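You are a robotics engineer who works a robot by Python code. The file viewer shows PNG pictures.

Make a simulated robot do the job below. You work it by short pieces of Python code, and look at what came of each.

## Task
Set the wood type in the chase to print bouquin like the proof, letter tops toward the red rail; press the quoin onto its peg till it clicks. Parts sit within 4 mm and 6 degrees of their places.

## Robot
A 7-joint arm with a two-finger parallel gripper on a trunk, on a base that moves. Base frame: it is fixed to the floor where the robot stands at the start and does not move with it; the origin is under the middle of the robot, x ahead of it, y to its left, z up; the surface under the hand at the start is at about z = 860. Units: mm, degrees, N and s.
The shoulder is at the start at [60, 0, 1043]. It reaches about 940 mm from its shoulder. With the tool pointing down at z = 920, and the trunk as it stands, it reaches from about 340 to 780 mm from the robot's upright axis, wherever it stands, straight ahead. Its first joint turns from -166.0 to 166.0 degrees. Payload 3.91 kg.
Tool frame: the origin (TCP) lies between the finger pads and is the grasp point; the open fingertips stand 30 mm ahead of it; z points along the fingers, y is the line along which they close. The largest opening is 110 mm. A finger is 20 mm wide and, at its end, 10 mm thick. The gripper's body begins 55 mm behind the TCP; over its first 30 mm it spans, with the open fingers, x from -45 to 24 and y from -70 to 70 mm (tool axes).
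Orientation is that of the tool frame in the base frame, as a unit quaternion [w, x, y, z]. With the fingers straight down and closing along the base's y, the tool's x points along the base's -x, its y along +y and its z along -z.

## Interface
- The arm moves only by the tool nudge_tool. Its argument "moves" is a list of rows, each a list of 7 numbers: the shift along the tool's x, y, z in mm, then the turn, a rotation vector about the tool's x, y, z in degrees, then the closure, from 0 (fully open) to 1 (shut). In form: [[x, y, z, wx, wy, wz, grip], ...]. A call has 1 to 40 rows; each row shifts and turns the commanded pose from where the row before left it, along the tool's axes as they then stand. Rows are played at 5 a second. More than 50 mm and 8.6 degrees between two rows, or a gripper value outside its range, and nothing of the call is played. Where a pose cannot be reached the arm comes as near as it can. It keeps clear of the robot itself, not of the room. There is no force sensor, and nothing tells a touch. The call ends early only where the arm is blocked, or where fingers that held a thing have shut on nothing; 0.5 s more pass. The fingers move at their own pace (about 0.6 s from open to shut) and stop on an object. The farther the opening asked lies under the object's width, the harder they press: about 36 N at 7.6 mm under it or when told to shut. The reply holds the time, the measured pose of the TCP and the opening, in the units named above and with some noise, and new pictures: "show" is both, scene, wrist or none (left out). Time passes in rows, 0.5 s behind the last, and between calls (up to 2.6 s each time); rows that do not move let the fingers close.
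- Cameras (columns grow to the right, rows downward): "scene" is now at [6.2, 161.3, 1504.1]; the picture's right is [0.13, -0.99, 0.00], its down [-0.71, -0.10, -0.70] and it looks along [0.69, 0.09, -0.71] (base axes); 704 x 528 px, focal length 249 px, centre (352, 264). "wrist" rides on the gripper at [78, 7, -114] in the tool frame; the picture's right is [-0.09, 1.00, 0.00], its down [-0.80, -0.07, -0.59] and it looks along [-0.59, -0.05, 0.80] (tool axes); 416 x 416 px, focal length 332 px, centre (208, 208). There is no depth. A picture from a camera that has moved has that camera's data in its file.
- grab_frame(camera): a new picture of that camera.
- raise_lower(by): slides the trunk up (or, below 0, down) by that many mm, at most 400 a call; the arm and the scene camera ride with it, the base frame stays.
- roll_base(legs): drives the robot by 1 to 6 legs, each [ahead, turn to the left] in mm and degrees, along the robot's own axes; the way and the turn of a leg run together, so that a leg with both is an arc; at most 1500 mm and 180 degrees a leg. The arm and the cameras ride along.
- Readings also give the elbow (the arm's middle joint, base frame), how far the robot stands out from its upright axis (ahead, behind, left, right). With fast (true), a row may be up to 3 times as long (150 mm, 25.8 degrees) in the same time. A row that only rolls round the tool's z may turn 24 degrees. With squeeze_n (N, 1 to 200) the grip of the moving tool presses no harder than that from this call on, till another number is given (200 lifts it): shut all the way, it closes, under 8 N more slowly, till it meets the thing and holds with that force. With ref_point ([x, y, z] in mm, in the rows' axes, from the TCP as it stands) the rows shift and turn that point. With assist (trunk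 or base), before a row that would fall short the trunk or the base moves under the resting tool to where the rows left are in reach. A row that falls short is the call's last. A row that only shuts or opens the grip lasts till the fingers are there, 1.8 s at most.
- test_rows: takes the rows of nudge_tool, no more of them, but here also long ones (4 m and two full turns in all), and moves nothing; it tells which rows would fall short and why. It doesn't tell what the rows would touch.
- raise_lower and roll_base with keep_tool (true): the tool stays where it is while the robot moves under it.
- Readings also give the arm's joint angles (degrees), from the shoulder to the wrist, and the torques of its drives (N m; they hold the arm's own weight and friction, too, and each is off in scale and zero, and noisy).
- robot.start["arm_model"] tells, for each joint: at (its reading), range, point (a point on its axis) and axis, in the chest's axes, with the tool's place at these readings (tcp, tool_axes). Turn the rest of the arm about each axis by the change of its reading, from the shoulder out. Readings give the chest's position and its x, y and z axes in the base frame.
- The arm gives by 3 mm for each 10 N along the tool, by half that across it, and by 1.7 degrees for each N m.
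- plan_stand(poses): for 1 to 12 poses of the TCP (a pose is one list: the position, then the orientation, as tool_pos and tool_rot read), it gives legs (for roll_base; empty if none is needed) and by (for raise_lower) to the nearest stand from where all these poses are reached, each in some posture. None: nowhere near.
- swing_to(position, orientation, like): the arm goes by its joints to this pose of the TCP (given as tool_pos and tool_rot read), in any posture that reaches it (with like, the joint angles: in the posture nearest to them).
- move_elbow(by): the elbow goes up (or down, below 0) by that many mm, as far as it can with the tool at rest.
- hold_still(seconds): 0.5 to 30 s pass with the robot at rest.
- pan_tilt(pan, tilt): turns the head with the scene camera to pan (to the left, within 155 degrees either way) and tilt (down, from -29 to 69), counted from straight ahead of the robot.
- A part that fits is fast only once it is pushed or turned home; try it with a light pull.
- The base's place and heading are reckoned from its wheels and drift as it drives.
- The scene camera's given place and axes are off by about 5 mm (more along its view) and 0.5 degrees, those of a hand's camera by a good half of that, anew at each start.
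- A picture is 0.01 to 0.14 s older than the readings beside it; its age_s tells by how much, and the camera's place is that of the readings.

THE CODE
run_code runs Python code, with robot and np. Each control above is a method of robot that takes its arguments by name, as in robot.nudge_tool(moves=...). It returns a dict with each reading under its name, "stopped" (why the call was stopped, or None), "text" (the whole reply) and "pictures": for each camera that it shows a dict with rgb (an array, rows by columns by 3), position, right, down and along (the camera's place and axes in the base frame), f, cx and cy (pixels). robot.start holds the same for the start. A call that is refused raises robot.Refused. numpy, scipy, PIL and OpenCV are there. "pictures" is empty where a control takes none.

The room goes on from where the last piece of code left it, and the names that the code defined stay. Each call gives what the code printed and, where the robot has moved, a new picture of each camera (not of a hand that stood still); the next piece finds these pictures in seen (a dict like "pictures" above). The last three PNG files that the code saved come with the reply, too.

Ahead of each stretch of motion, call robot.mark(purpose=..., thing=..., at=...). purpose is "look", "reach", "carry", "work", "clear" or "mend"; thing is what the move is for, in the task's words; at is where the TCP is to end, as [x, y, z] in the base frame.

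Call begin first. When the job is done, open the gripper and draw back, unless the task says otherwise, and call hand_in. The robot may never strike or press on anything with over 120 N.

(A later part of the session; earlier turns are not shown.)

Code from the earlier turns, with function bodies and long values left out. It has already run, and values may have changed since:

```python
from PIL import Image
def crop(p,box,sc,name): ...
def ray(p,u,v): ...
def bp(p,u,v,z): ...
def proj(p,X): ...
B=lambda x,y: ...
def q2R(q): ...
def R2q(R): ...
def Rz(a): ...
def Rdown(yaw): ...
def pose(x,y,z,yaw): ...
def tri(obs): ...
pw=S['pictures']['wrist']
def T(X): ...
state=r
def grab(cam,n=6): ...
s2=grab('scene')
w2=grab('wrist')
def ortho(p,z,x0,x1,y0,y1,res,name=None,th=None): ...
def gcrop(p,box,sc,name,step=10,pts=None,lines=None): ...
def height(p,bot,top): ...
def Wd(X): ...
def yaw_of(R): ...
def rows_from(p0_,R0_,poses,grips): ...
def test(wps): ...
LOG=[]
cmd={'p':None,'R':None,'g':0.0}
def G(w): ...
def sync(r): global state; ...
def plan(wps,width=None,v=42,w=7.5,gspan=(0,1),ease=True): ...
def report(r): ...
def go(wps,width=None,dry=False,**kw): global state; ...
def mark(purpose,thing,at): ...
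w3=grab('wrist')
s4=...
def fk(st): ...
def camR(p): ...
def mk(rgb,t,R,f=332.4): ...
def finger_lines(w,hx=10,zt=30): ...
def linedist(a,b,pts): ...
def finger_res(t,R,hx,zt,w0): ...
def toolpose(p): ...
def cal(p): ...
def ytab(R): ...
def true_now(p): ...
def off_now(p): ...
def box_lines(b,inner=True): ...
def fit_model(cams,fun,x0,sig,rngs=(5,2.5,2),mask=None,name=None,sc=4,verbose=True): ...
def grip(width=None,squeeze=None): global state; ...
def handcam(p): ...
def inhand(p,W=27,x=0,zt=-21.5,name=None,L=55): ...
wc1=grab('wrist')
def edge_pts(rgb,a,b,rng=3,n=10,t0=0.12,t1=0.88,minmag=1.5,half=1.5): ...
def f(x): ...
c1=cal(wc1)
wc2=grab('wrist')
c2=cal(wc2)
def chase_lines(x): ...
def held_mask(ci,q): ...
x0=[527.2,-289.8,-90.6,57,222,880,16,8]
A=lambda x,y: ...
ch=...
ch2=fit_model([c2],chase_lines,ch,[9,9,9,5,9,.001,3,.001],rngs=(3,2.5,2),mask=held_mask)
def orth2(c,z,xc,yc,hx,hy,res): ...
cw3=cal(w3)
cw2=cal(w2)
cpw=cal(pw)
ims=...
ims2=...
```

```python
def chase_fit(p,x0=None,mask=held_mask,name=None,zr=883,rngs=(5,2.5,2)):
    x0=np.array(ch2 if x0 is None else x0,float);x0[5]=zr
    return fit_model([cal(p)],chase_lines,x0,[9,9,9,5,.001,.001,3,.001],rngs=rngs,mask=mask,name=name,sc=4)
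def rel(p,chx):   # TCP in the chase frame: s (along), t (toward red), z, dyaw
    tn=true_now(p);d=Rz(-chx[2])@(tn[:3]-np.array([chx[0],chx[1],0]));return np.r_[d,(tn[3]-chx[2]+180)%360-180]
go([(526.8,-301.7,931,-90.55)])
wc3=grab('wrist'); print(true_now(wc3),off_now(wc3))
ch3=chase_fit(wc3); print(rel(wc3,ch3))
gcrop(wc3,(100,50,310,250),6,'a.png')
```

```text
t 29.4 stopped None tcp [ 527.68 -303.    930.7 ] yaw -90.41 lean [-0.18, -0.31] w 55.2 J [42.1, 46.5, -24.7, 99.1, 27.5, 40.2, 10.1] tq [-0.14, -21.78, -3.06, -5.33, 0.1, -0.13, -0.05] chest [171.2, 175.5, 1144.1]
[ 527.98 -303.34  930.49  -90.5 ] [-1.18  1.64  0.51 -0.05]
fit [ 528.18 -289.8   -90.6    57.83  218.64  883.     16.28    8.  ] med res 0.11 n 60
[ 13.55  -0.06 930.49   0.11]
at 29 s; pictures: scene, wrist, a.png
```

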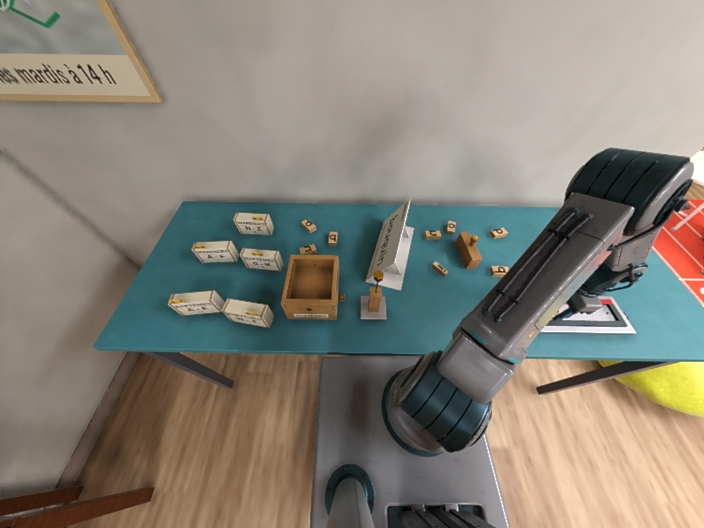

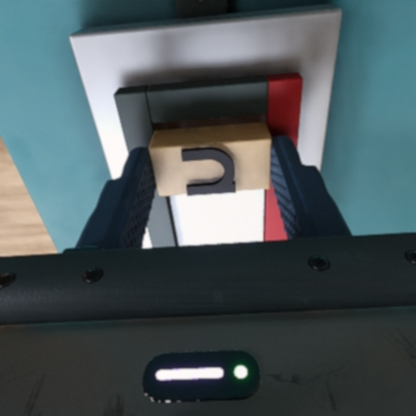

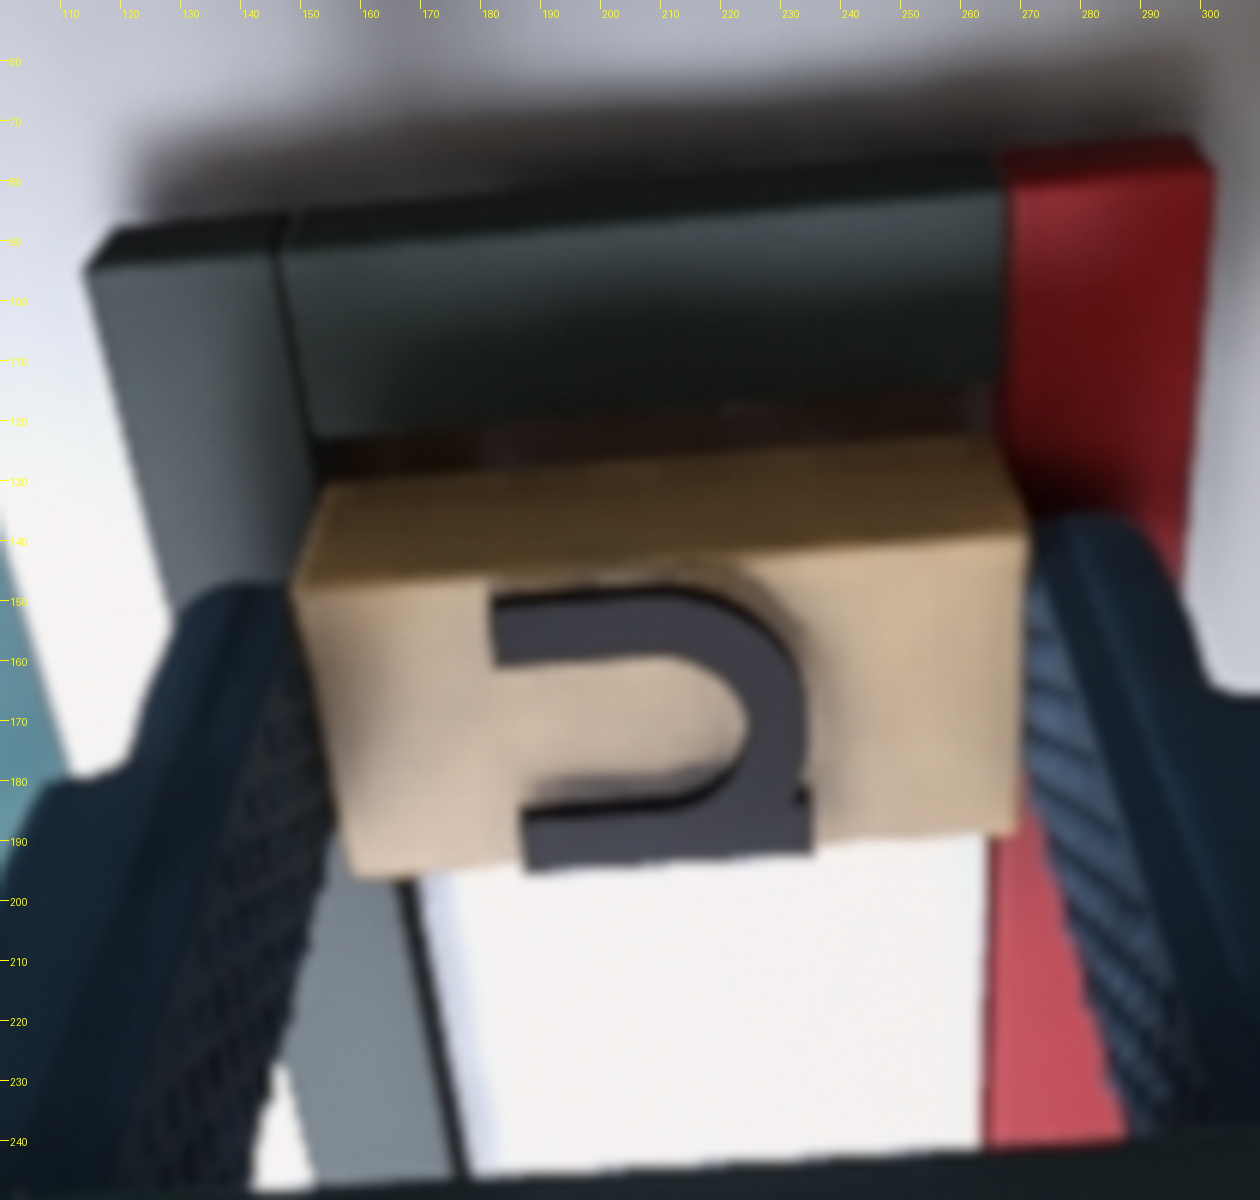

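```python
go([(526.8,-301.7,917.3,-90.55)],v=8)
wc4=grab('wrist'); print(true_now(wc4),off_now(wc4))
inhand(wc3,L=54.5);inhand(wc4,L=54.5)
gcrop(wc4,(100,50,310,250),6,'a.png')
```

```text
t 30.3 stopped None tcp [ 526.95 -303.92  920.7 ] yaw -90.41 lean [-0.18, -0.31] w 55.2 J [42.5, 47.7, -24.0, 98.9, 28.0, 39.2, 9.8] tq [-0.16, -17.78, -2.41, -4.66, 0.06, -0.2, 0.01] chest [170.8, 175.9, 1144.3]
[ 527.68 -303.53  919.8   -90.46] [-0.88  1.83 -2.5  -0.09]
fit [  2.03  -0.02  -0.06  26.18  54.5  -23.83  19.93] med res 0.08 n 58
fit [  1.99  -0.02  -0.01  26.17  54.5  -23.84  19.83] med res 0.10 n 56
at 30 s; pictures: scene, wrist, a.png
```

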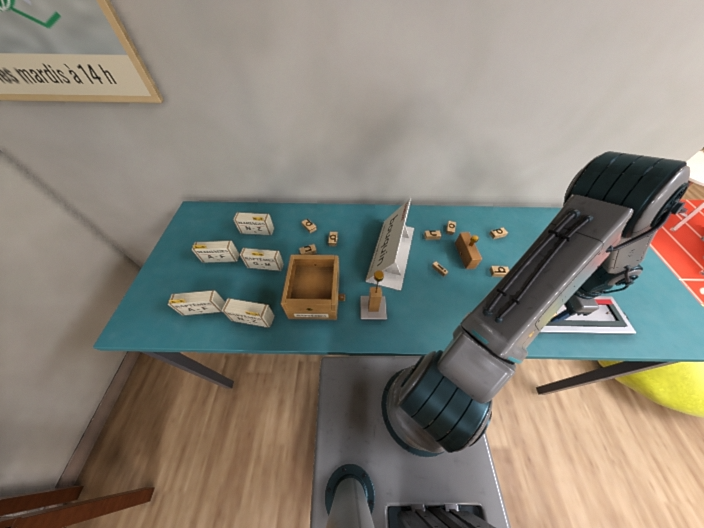

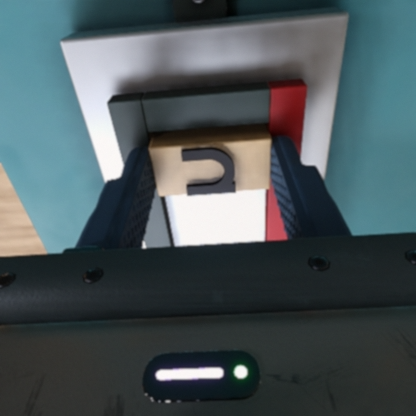

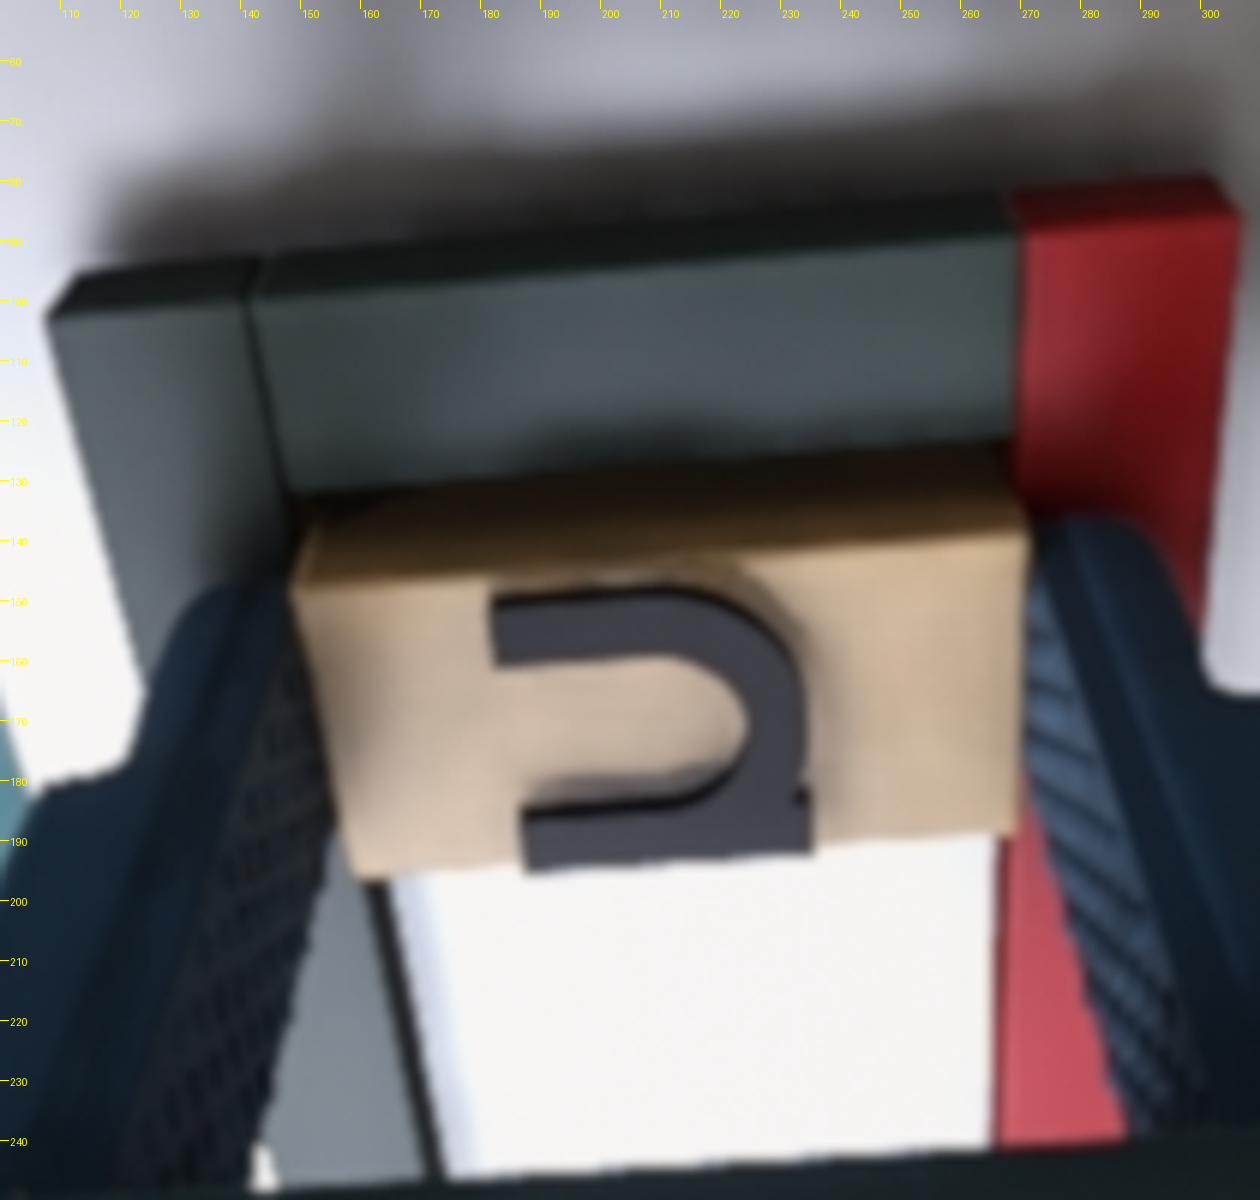

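```python
mark('clear','wood type n',(527,-302,960))
grip(width=66)
mark('reach','wood type i',(693,-5,901))
go([(527,-301.7,955,-90.55),(600,-190,1020,-75),(675,-40,1015,-56),(692.7,-4.3,975,-51.8)],width=76,gspan=(0.15,0.8))
wi=grab('wrist'); print(true_now(wi),off_now(wi))
crop(wi,(0,0,416,270),3.6,'a.png')
for y in (-330,-354,-382):
    print(test([(650,-80,1020,0),(560,-250,1000,60),(528,y,960,89.4),(528,y,918,89.4)]))
```

```text
t 31.1 stopped None tcp [ 527.77 -303.82  918.9 ] yaw -90.41 lean [-0.1, -0.24] w 66.1 J [42.7, 47.8, -23.8, 98.9, 28.1, 39.2, 9.7] tq [-0.22, -19.16, -2.89, -4.51, -0.04, -0.15, 0.1] chest [170.9, 175.7, 1144.1]
t 34.0 stopped None tcp [693.57  -4.36 971.7 ] yaw -51.86 lean [-0.37, -0.19] w 76.0 J [7.2, 33.6, -16.7, 112.4, 15.2, 36.2, 19.2] tq [0.14, -18.55, -1.65, -5.23, 0.1, -0.1, -0.06] chest [171.2, 175.5, 1144.1]
[694.27  -5.38 973.08 -51.91] [-1.57  1.08  1.92  0.11]
every row is in reach
every row is in reach
every row is in reach
at 34 s; pictures: scene, wrist, a.png
```

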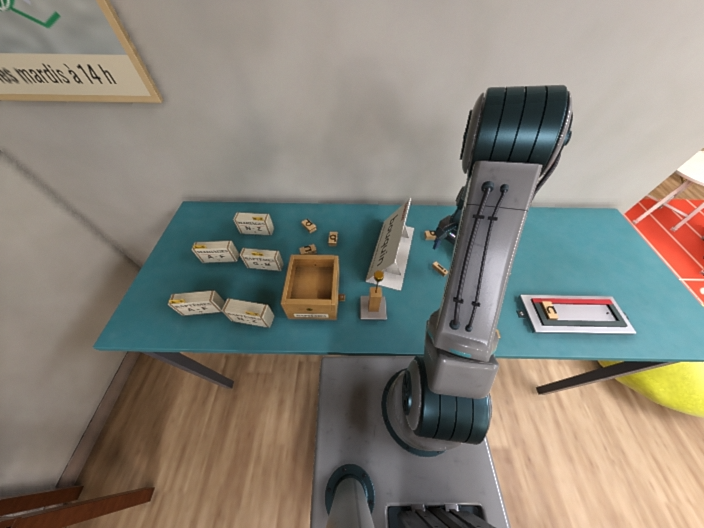

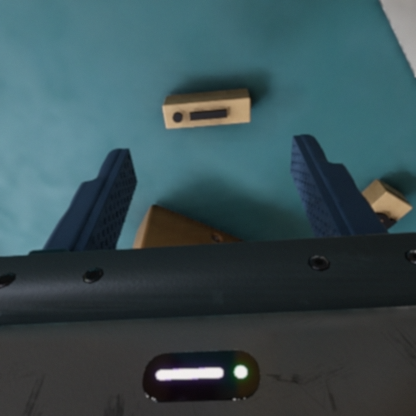

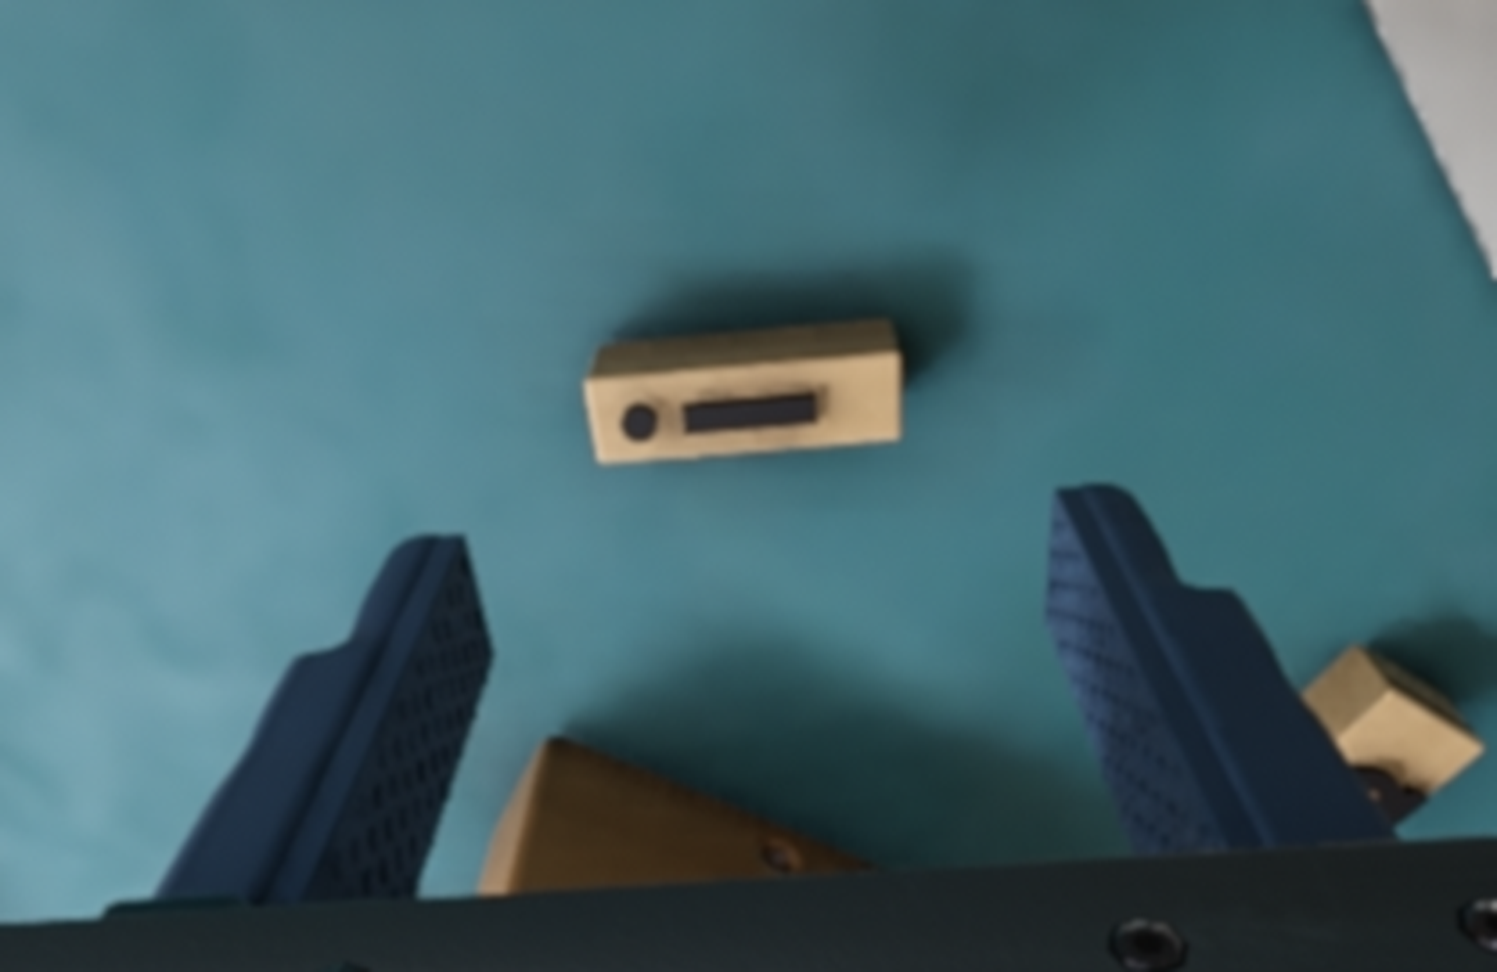

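```python
ci=cal(wi)
bi=fit_model([ci],box_lines,[693.9,-5.8,-51.8,17,55,879,19],[9,9,9,5,5,.001,5],rngs=(6,3,2),name='b.png',sc=7)
fit_model([ci],box_lines,[693.9,-5.8,-51.8,17,54.8,879,19],[9,9,9,5,.001,9,5],rngs=(6,3,2))
def bright(p,g=0.5): return dict(p,rgb=(255*(p['rgb']/255.)**g).astype(np.uint8))
gcrop(bright(wi),(350,165,416,235),12,'a.png')
s5=grab('scene'); gcrop(s5,(410,210,650,345),6,'c.png')
A=lambda x,y:(280+x/6,190+y/6)
print('planer',height(s2,A(1128,455),A(1162,400)), bp(ci,553/3.6,738/3.6,860))
for z in (940,950,960,970): print(T(bp(s2,*A(1180,272),z)))
print(T(bp(s2,*A(1156,312),920)))
```

```text
fit [692.12  -8.84 -51.58  15.43  55.09 879.    19.03] med res 0.07 n 37
fit [691.95  -8.51 -51.58  15.35  54.8  879.96  18.96] med res 0.07 n 37
planer (array([687.81, -97.47, 860.  ]), np.float64(913.5), np.float64(0.4)) [ 701.49 -106.2   860.  ]
[ 762.11 -114.54  940.  ]
[ 753.02 -108.15  950.  ]
[ 743.93 -101.77  960.  ]
[734.84 -95.39 970.  ]
[ 748.45 -105.25  920.  ]
at 34 s; pictures: b.png, a.png, c.png
```

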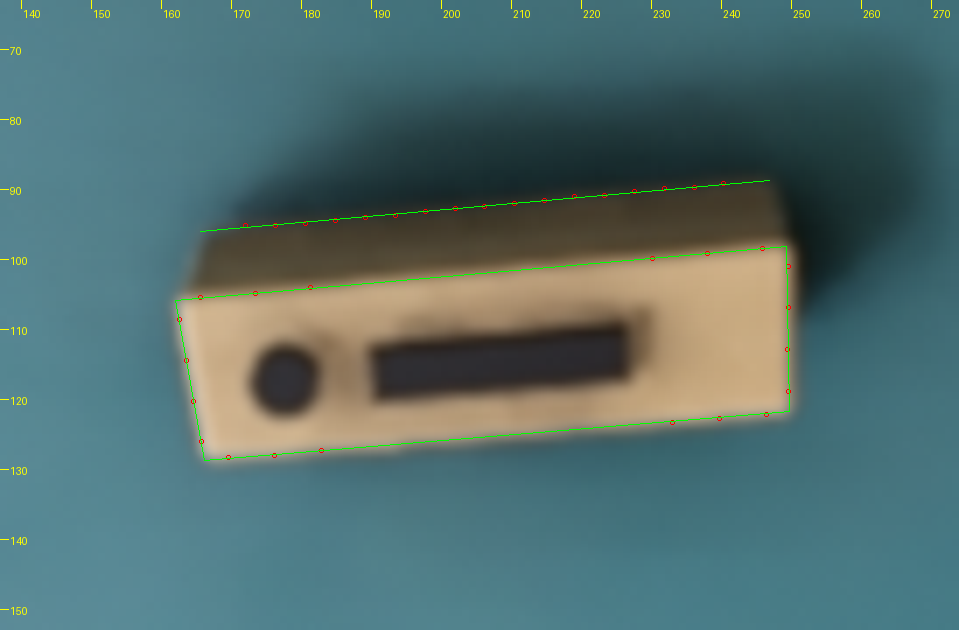

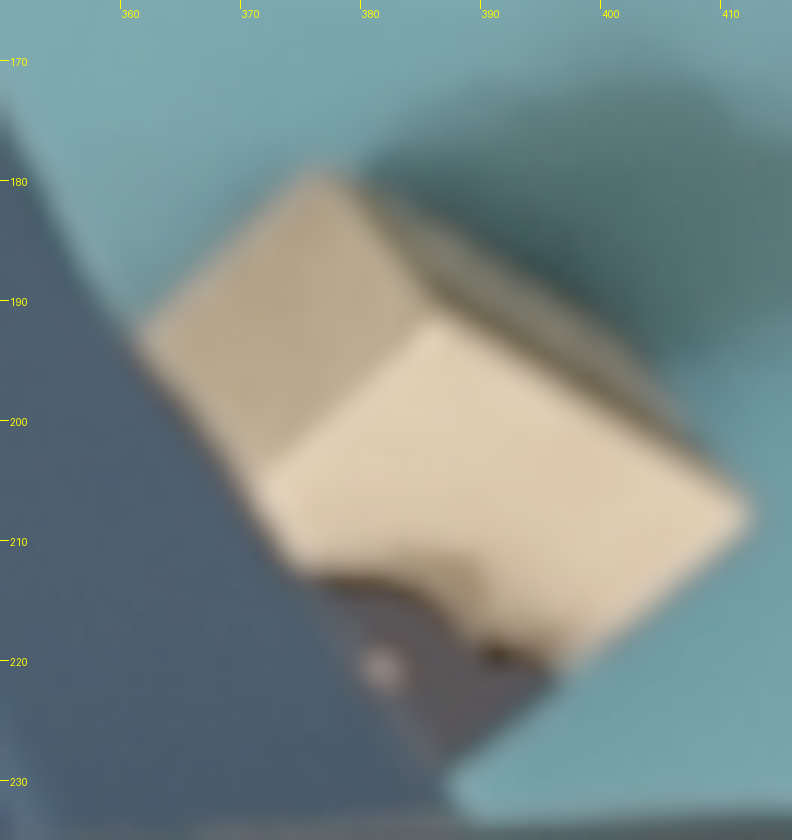

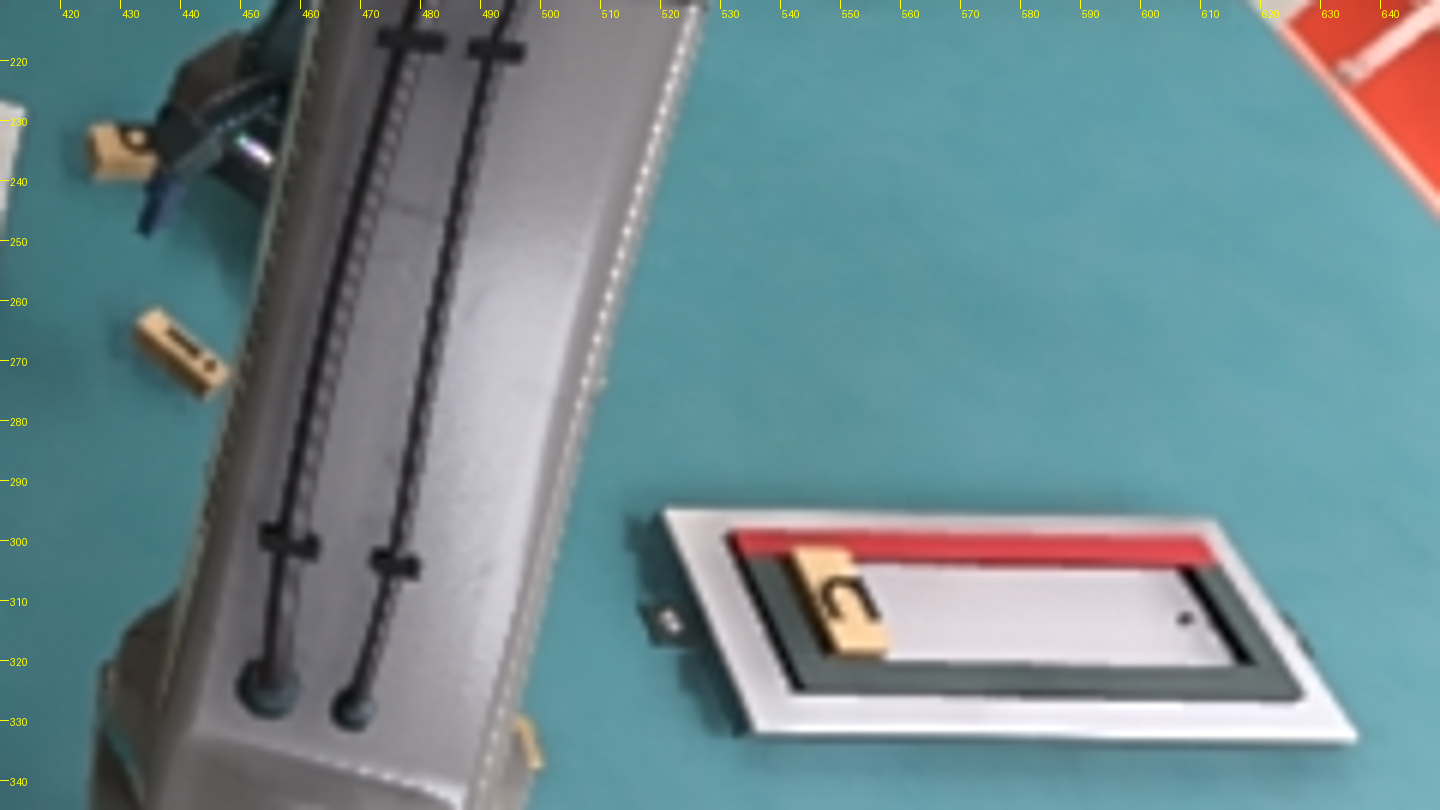

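```python
def pick(p,b,xoff=0,z=901,name='a.png',W=27):
    off=off_now(p);h=Rz(b[2])[:,0]
    yaw=b[2]+360*np.round((cmd['yaw']-b[2])/360)
    tgt=np.array([b[0]-xoff*h[0],b[1]-xoff*h[1],z,yaw])+off*[.8,.8,1,0]
    go([tgt+[0,0,25,0],tgt],width=70,v=30)
    grip(squeeze=20)
    q=grab('wrist'); print(true_now(q),off_now(q))
    h=inhand(q,W=W,x=xoff+0.5,zt=-23,L=54.5,name=name)
    return q,h
wi2,hi=pick(wi,bi,xoff=2.3,W=16)
```

```text
t 35.3 stopped None tcp [689.32  -6.84 903.5 ] yaw -51.46 lean [-0.27, -0.24] w 70.1 J [10.5, 41.8, -12.9, 112.9, 18.2, 27.5, 15.9] tq [0.03, -19.83, -1.68, -4.1, 0.05, -0.12, -0.06] chest [171.2, 175.6, 1144.1]
t 36.4 stopped None tcp [688.94  -7.4  904.  ] yaw -51.46 lean [0.04, -0.16] w 55.3 J [10.8, 41.6, -12.6, 113.1, 18.4, 27.0, 15.6] tq [0.31, -19.42, -1.41, -4.09, 0.07, -0.16, -0.05] chest [171.2, 175.7, 1144.1]
[691.69  -6.47 903.59 -51.49] [-2.26  0.29 -0.67 -0.09]
fit [  2.    -0.32  -0.09  15.23  54.5  -24.44  19.4 ] med res 0.09 n 50
at 36 s; pictures: scene, wrist, a.png
```

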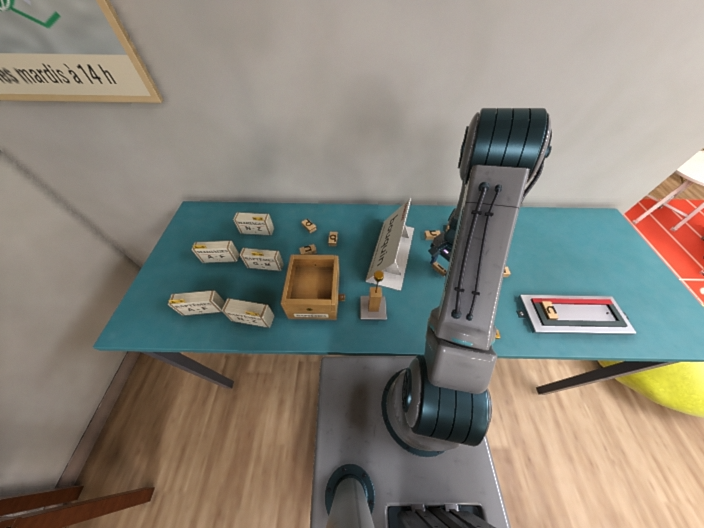

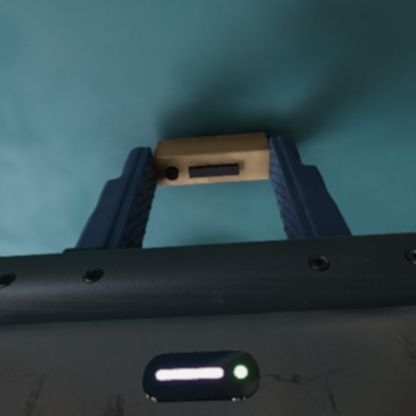

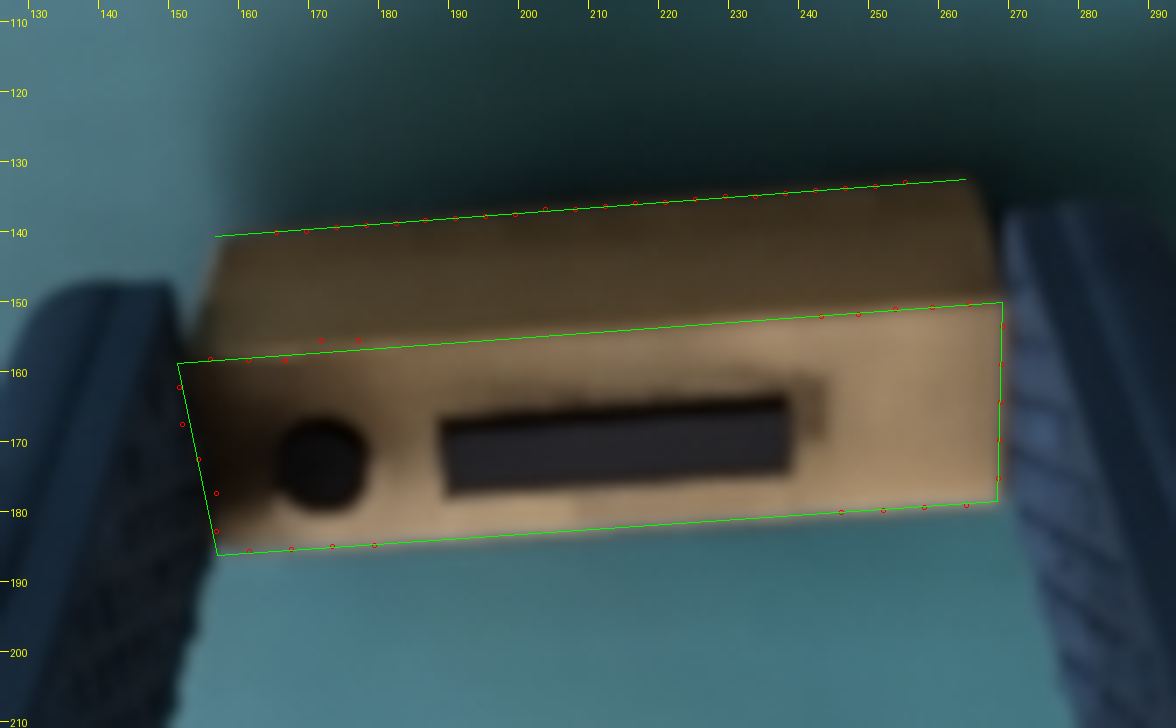

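```python
CH=np.array([528.2,-289.3,-90.6])
def at_s(s,t=0): return np.array([CH[0],CH[1],0])+Rz(CH[2])@np.array([s,t,0])
X=at_s(41.0); mark('carry','wood type i',(X[0],X[1],920))
go([(688,-8,950,-48),(600,-170,1010,15),(535,-315,990,80),(X[0]-1.1,X[1]+1.5,953,89.4)])
wi3=grab('wrist'); print(true_now(wi3),off_now(wi3))
hi=inhand(wi3,W=16,x=2,zt=-24,L=54.5)
gcrop(wi3,(80,0,340,260),5,'a.png')
```

```text
t 41.3 stopped None tcp [ 526.92 -330.13  952.3 ] yaw -270.49 lean [-0.1, -0.24] w 55.3 J [72.0, 44.9, 15.3, 93.8, -16.0, 43.3, -137.7] tq [-0.42, -21.71, 1.59, -6.51, -0.11, 0.01, -0.05] chest [171.2, 175.6, 1144.1]
[ 527.39 -328.9   952.43   89.39] [-0.72  0.1   0.57  0.01]
fit [  2.5    0.03  -0.11  14.41  54.5  -25.09  20.94] med res 0.10 n 50
at 41 s; pictures: scene, wrist, a.png
```

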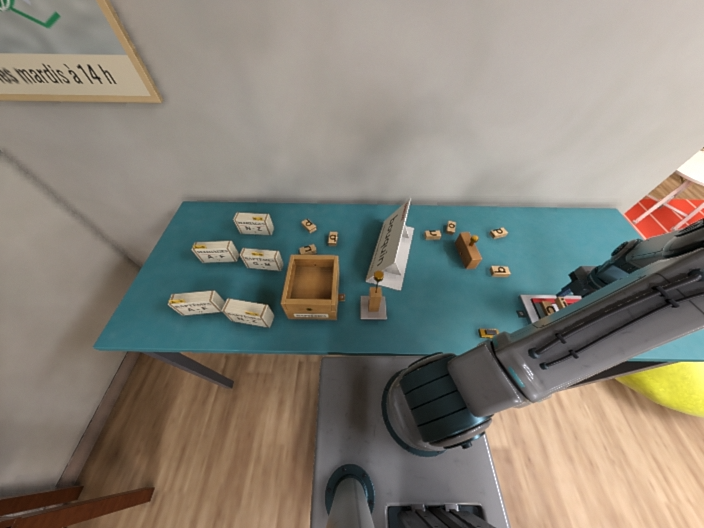

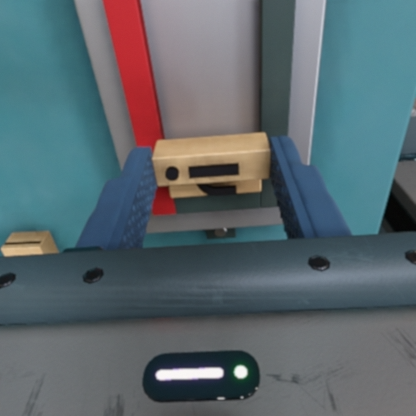

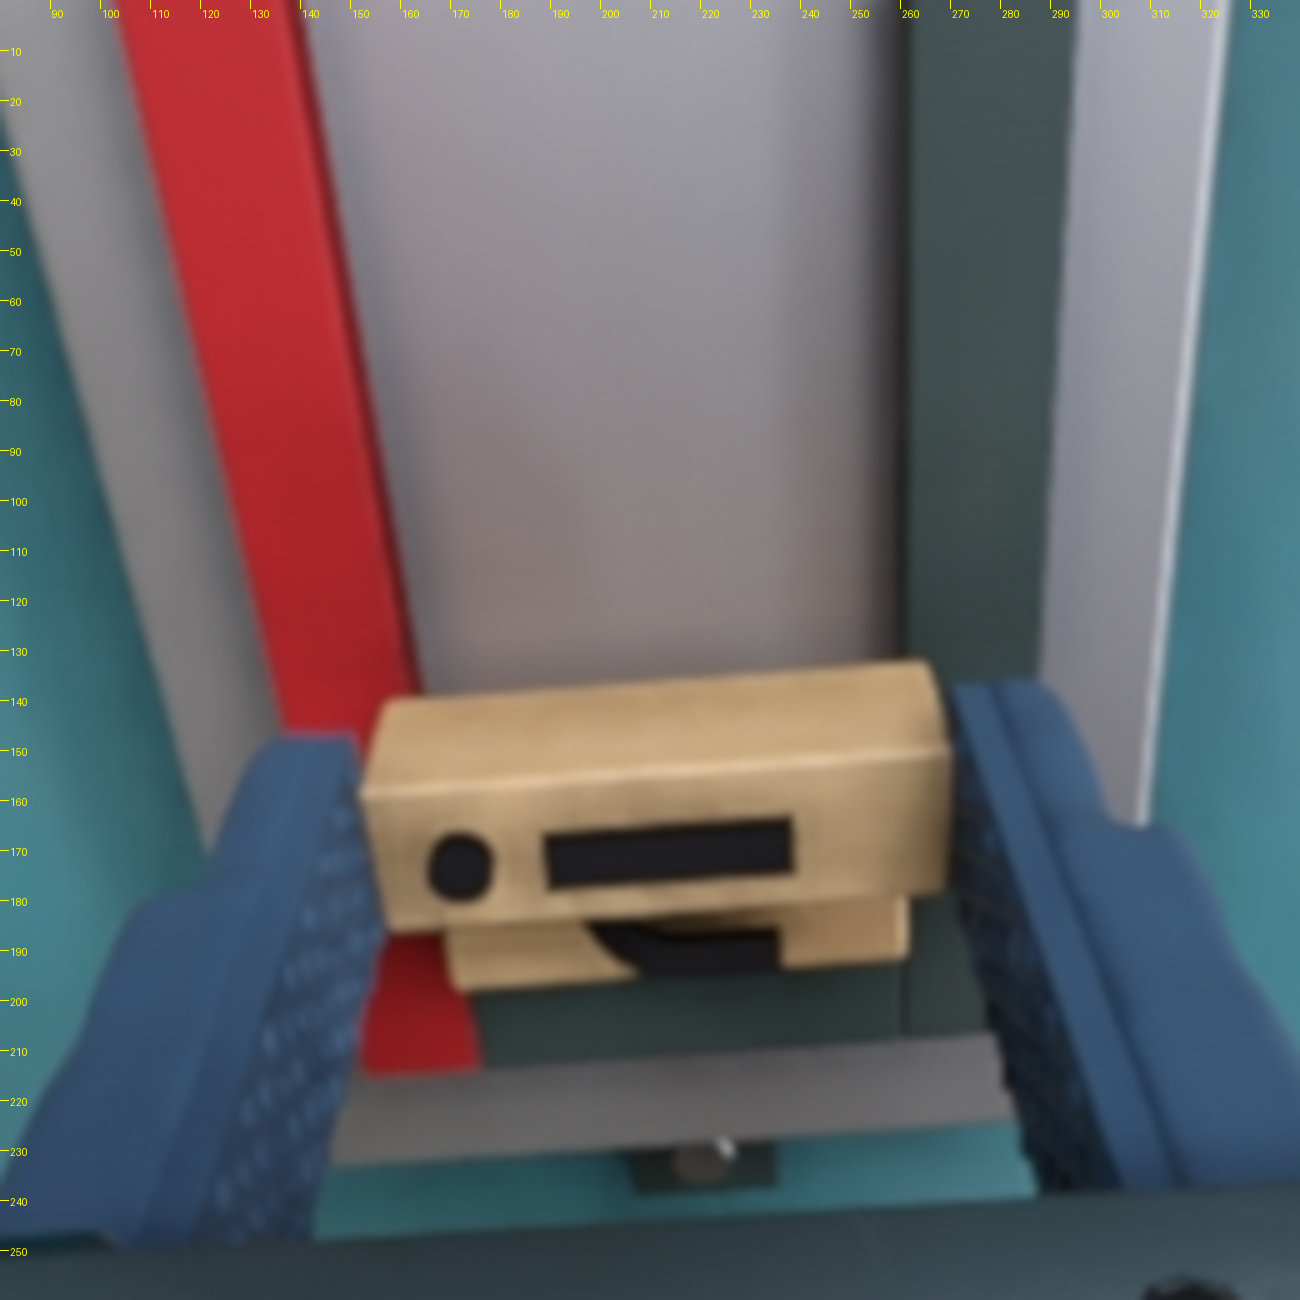

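```python
def rail_lines(x,srange=((-14,0),(45,85),(85,125),(125,165)),end=True):
    x0,y0,yaw,Wo,zr=x;R=Rz(yaw)
    P=lambda s,t,dz=0:np.array([x0,y0,zr])+R@np.array([s,t,dz])
    h=Wo/2;L=[]
    for s0,s1 in srange: L+=[(P(s0,-h),P(s1,-h),0,1),(P(s0,h),P(s1,h),0,1)]
    if end: L.append((P(-16,-h),P(-16,h),.1,.9))
    return L
def rail_fit(p,srange=((45,85),(85,125),(125,165)),Wo=None,zr=884.5,name=None,mask=held_mask,end=True):
    return fit_model([cal(p)],lambda x:rail_lines(x,srange,end),[*CH,Wo or 89.3,zr],[9,9 if end else .001,9,.001 if Wo else 5,9 if Wo else .001],rngs=(4,2.5,2),mask=mask,name=name)
rf=rail_fit(wi3,name='a.png'); print(rel(wi3,rf))
rf2=rail_fit(wi3,Wo=89.3); print(rel(wi3,rf2))
c=cal(wi3)
def inch(X,chx=CH): return Rz(-chx[2])@(np.asarray(X)-[chx[0],chx[1],0])
A=lambda x,y:(80+x/5,y/5)
for z in (894,896,898): print(z,inch(bp(c,*A(456,991),z),rf),inch(bp(c,*A(909,958),z),rf))
c=cal(wc3)
print('outer edge from the other side',inch(bp(c,100+83/6,50+270/6,884.5)),inch(bp(c,100+1215/6,50+170/6,884.5)))
hc=handcam(wi3)
for z in (-24.4,-25.4): print(bp(hc,*A(387,932),z),bp(hc,*A(948,892),z),bp(hc,*A(386,703),z-20),bp(hc,*A(930,659),z-20))
```

```text
fit [ 528.14 -291.3   -90.57   89.44  884.5 ] med res 0.10 n 61
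[ 37.6   -0.37 952.43 179.95]
fit [ 528.1  -291.18  -90.54   89.3   884.76] med res 0.10 n 61
[ 37.72  -0.35 952.43 179.93]
894 [ -2.46  28.19 894.  ] [ -2.24 -28.51 894.  ]
896 [ -1.1   27.79 896.  ] [ -0.88 -28.25 896.  ]
898 [  0.26  27.38 898.  ] [  0.47 -27.99 898.  ]
outer edge from the other side [-15.44 -44.44 884.5 ] [-15.76  44.35 884.5 ]
[  9.57 -27.44 -24.4 ] [  9.5   27.42 -24.4 ] [ -5.51 -27.46 -44.4 ] [ -5.66  28.08 -44.4 ]
[ 10.2  -27.69 -25.4 ] [ 10.13  27.58 -25.4 ] [ -5.06 -27.68 -45.4 ] [ -5.21  28.22 -45.4 ]
at 41 s; pictures: a.png
```

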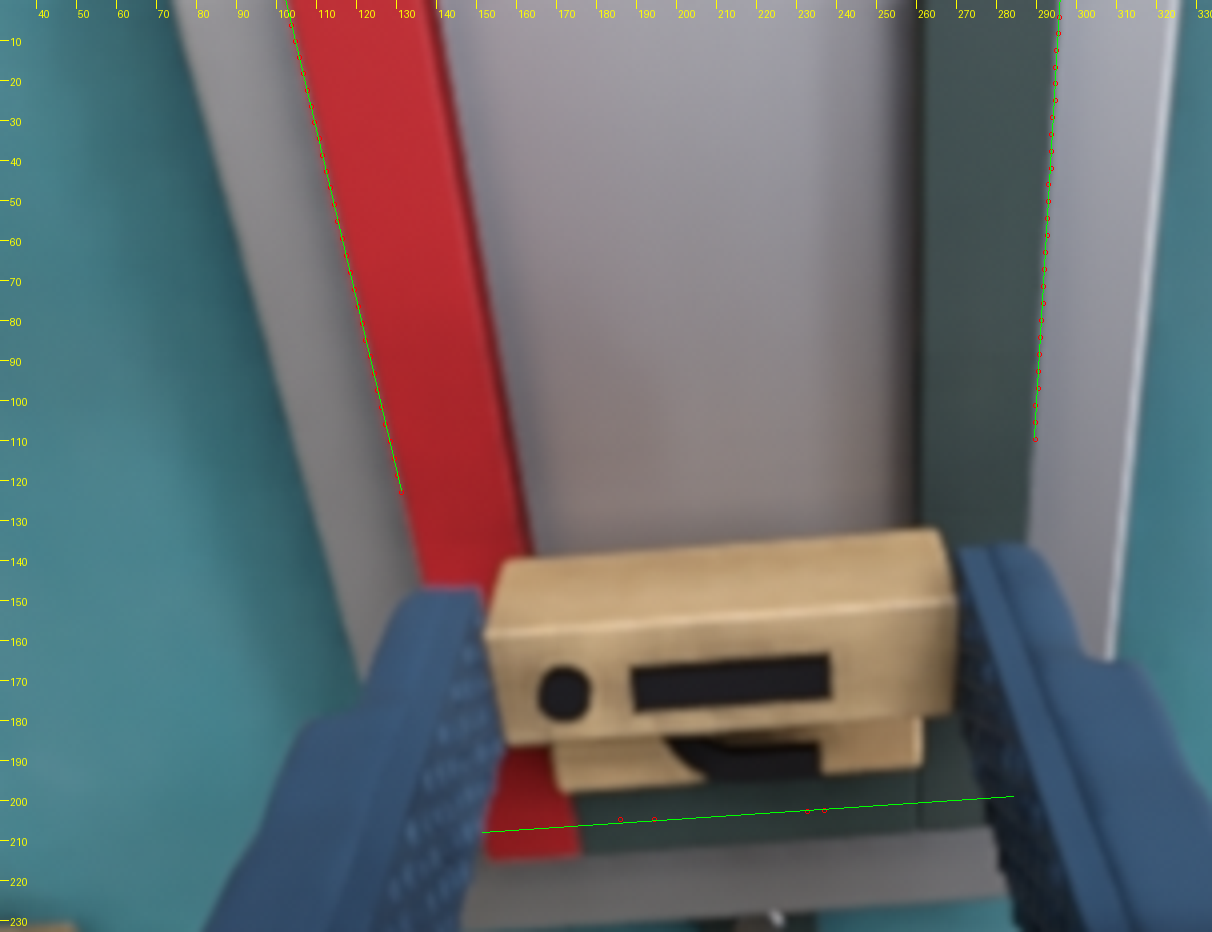

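```python
def cur(): return np.r_[T(cmd['p']),cmd['yaw']]
def step(ds=0,dt=0,z=None,dyaw=0,v=10,**kw):
    q=cur();q[:3]+=Rz(CH[2])@np.array([ds,dt,0]);q[3]+=dyaw
    if z is not None:q[2]=z
    go([q],v=v,**kw);p=grab('wrist');print(true_now(p),off_now(p));return p
wi4=step(0.4,0.3,934)
def rail_fit(p,srange=((45,85),(85,125),(125,165)),Wo=None,zr=884.5,name=None,mask=held_mask,end=False,dy=0):
    return fit_model([cal(p)],lambda x:rail_lines(x,srange,end),[CH[0],CH[1]+dy,CH[2],Wo or 89.3,zr],[9,9 if end else .001,9,.001 if Wo else 5,9 if Wo else .001],rngs=(4,2.5,2),mask=mask,name=name)
rf=rail_fit(wi4,end=True,dy=3.5); print(rel(wi4,rf))
gcrop(wi4,(110,100,310,260),7,'a.png')
```

```text
t 42.3 stopped None tcp [ 527.34 -330.79  933.3 ] yaw -270.49 lean [-0.01, -0.16] w 55.3 J [71.5, 46.9, 14.8, 93.6, -16.6, 41.6, -137.2] tq [-0.24, -22.71, 1.36, -5.73, -0.05, -0.14, -0.02] chest [172.3, 174.9, 1144.5]
[ 527.71 -329.81  933.36   89.35] [-0.74  0.6   0.64  0.05]
fit [ 526.99 -285.4   -90.51   89.39  884.5 ] med res 0.09 n 84
[ 44.4    1.11 933.36 179.86]
at 42 s; pictures: scene, wrist, a.png
```

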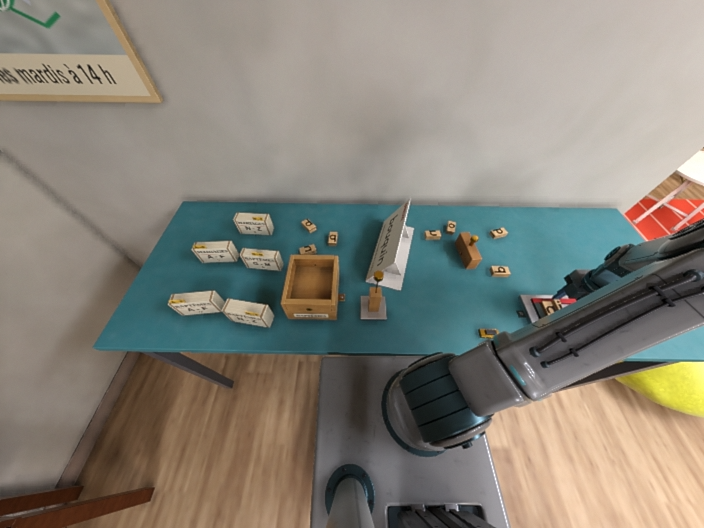

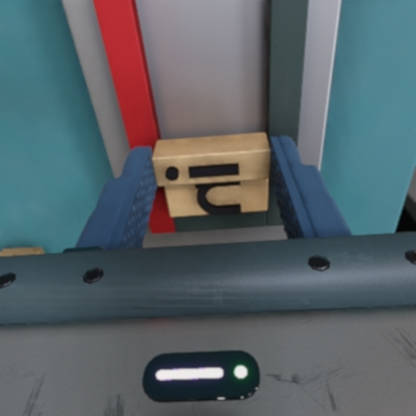

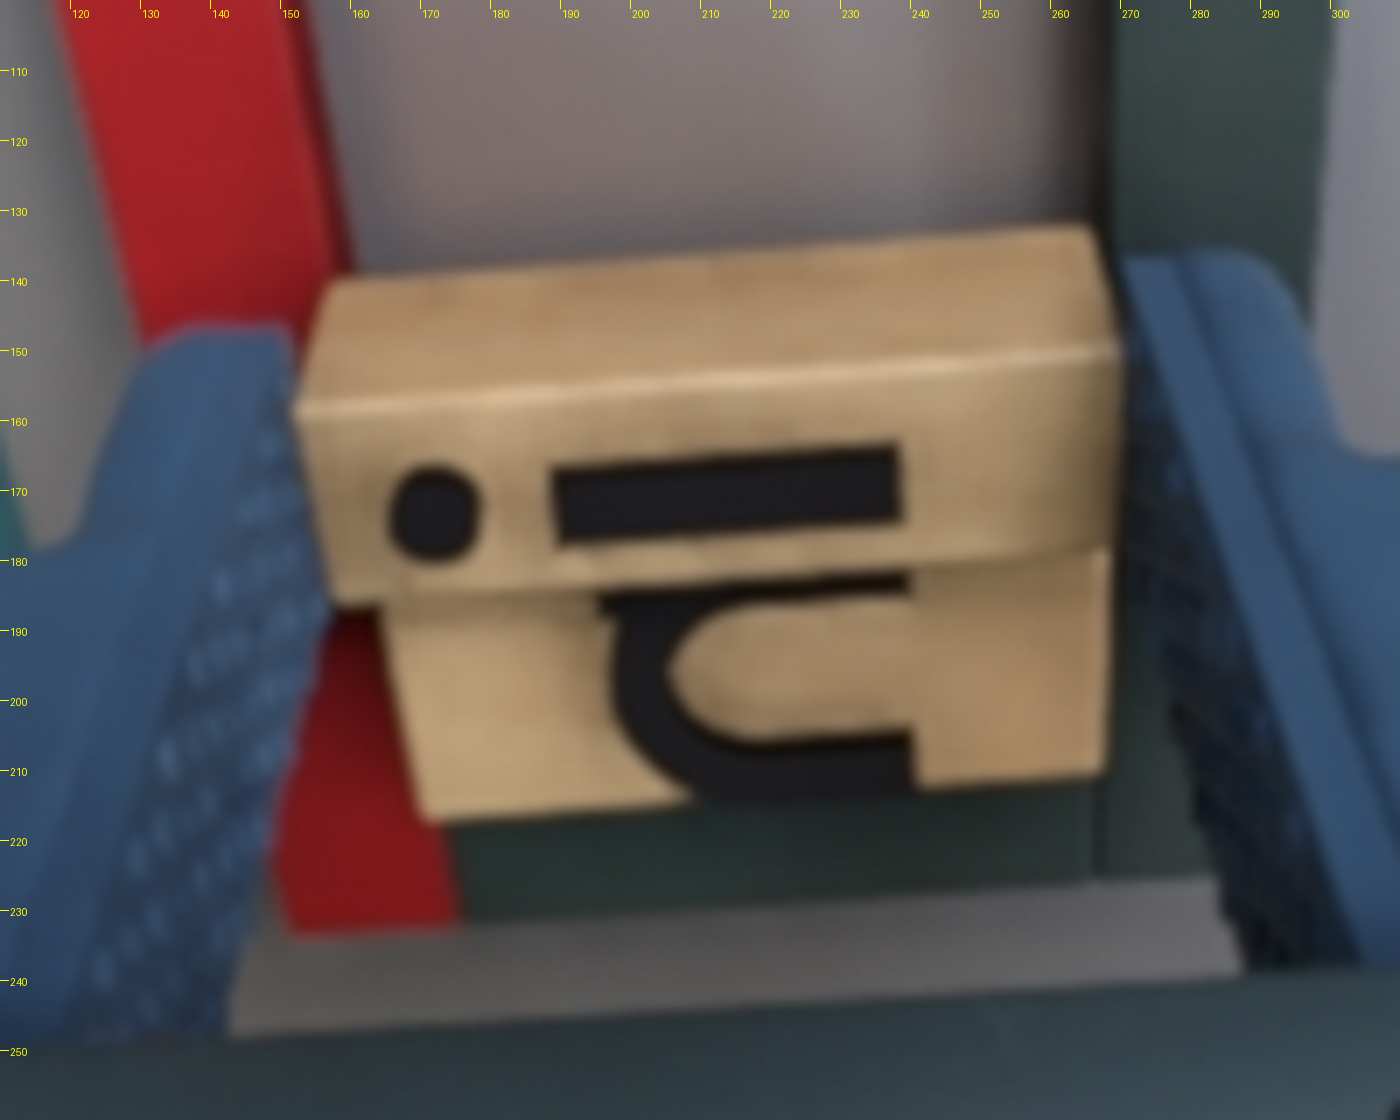

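```python
hc=handcam(wi4);A=lambda x,y:(110+x/7,100+y/7)
for z in (896,897.5,899):
    zz=z-933.4;print(z,bp(hc,*A(422,826),zz),bp(hc,*A(1104,775),zz))
print(LOG[-2]['text']);print(state['text'])
p=grab('wrist');print(true_now(p));rf=rail_fit(p,end=True,dy=3.5); print(rel(p,rf))
rf=rail_fit(wi3,end=True,dy=3.5); print(rel(wi3,rf))
```

```text
896 [ 39.8  -27.06 -37.4 ] [ 39.08  28.84 -37.4 ]
897.5 [ 38.64 -26.73 -35.9 ] [ 37.92  28.62 -35.9 ]
899 [ 37.48 -26.39 -34.4 ] [ 36.77  28.39 -34.4 ]
time: 41.3
tool_pos: [564.6, -260.5, 952.3]
tool_rot: [0.002, 0.748, -0.664, 0.001]
width: 55.3
joint angles: [72.0, 44.9, 15.3, 93.8, -16.0, 43.3, -137.7]
joint torques: [-0.42, -21.71, 1.59, -6.51, -0.11, 0.01, -0.05]
elbow: [367.4, -74.6, 1385.5]
joints allow a turn about the tool's z of: [360.0, -60.0]
trunk travel left (down, up): [-589.0, 21.0]
robot x, y, heading: [166.5, 175.2, 8.2]
stands out: [385.0, 250.0, 258.0, 589.0]
chest position: [171.2, 175.6, 1144.1]
chest axes: [[0.9898, 0.1426, 0.0], [-0.1426, 0.9898, 0.0], [0.0, 0.0, 1.0]]
head pan, tilt: [0.0, 54.9]
time: 42.3
tool_pos: [565.1, -261.1, 933.3]
tool_rot: [0.001, 0.748, -0.664, 0.001]
width: 55.3
joint angles: [71.5, 46.9, 14.8, 93.6, -16.6, 41.6, -137.2]
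joint torques: [-0.24, -22.71, 1.36, -5.73, -0.05, -0.14, -0.02]
elbow: [378.0, -79.8, 1375.2]
joints allow a turn about the tool's z of: [360.0, -60.0]
trunk travel left (down, up): [-589.0, 21.0]
robot x, y, heading: [166.5, 175.2, 8.2]
stands out: [387.0, 250.0, 258.0, 590.0]
chest position: [172.3, 174.9, 1144.5]
chest axes: [[0.9898, 0.1427, -0.0001], [-0.1427, 0.9898, 0.0002], [0.0001, -0.0002, 1.0]]
head pan, tilt: [0.0, 54.9]
[ 527.71 -329.81  933.36   89.35]
fit [ 527.01 -285.41  -90.52   89.39  884.5 ] med res 0.09 n 84
[ 44.39   1.1  933.36 179.87]
fit [ 528.13 -284.93  -90.52   89.43  884.5 ] med res 0.10 n 83
[ 43.97  -0.34 952.43 179.91]
at 42 s; pictures: none, as the robot has not moved
```

```python
p=step(-0.7,-1.0,930.5)
rf=rail_fit(p,end=True,dy=3.5); q=rel(p,rf); print(q)
if abs(q[1])<0.75:
    wi5=step(0,-q[1]*0.5,920)
    rf=rail_fit(wi5); print(rel(wi5,rf))
    gcrop(wi5,(110,100,310,260),7,'a.png')
```

```text
t 43.0 stopped None tcp [ 526.75 -329.91  930.9 ] yaw -270.49 lean [-0.1, -0.24] w 55.3 J [71.6, 47.1, 14.7, 93.7, -16.7, 41.3, -137.3] tq [-0.05, -22.16, 1.41, -5.75, -0.04, -0.13, -0.04] chest [172.2, 174.9, 1144.5]
[ 526.98 -329.53  930.74   89.39] [-1.    1.04 -0.24  0.01]
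fit [ 527.57 -284.68  -90.48   89.42  884.5 ] med res 0.09 n 84
[ 44.84  -0.21 930.74 179.87]
t 43.9 stopped None tcp [ 525.62 -330.87  922.4 ] yaw -270.49 lean [-0.01, -0.16] w 55.3 J [71.4, 48.2, 14.5, 93.6, -16.9, 40.3, -137.1] tq [-0.3, -21.07, 1.42, -4.84, -0.02, -0.09, 0.03] chest [171.9, 175.0, 1144.6]
[ 527.94 -330.54  921.65   89.4 ] [-1.86  2.05 -1.65  0.  ]
fit [ 528.6  -289.3   -90.49   89.71  884.5 ] med res 0.10 n 59
[ 41.25  -0.32 921.65 179.89]
at 44 s; pictures: scene, wrist, a.png
```

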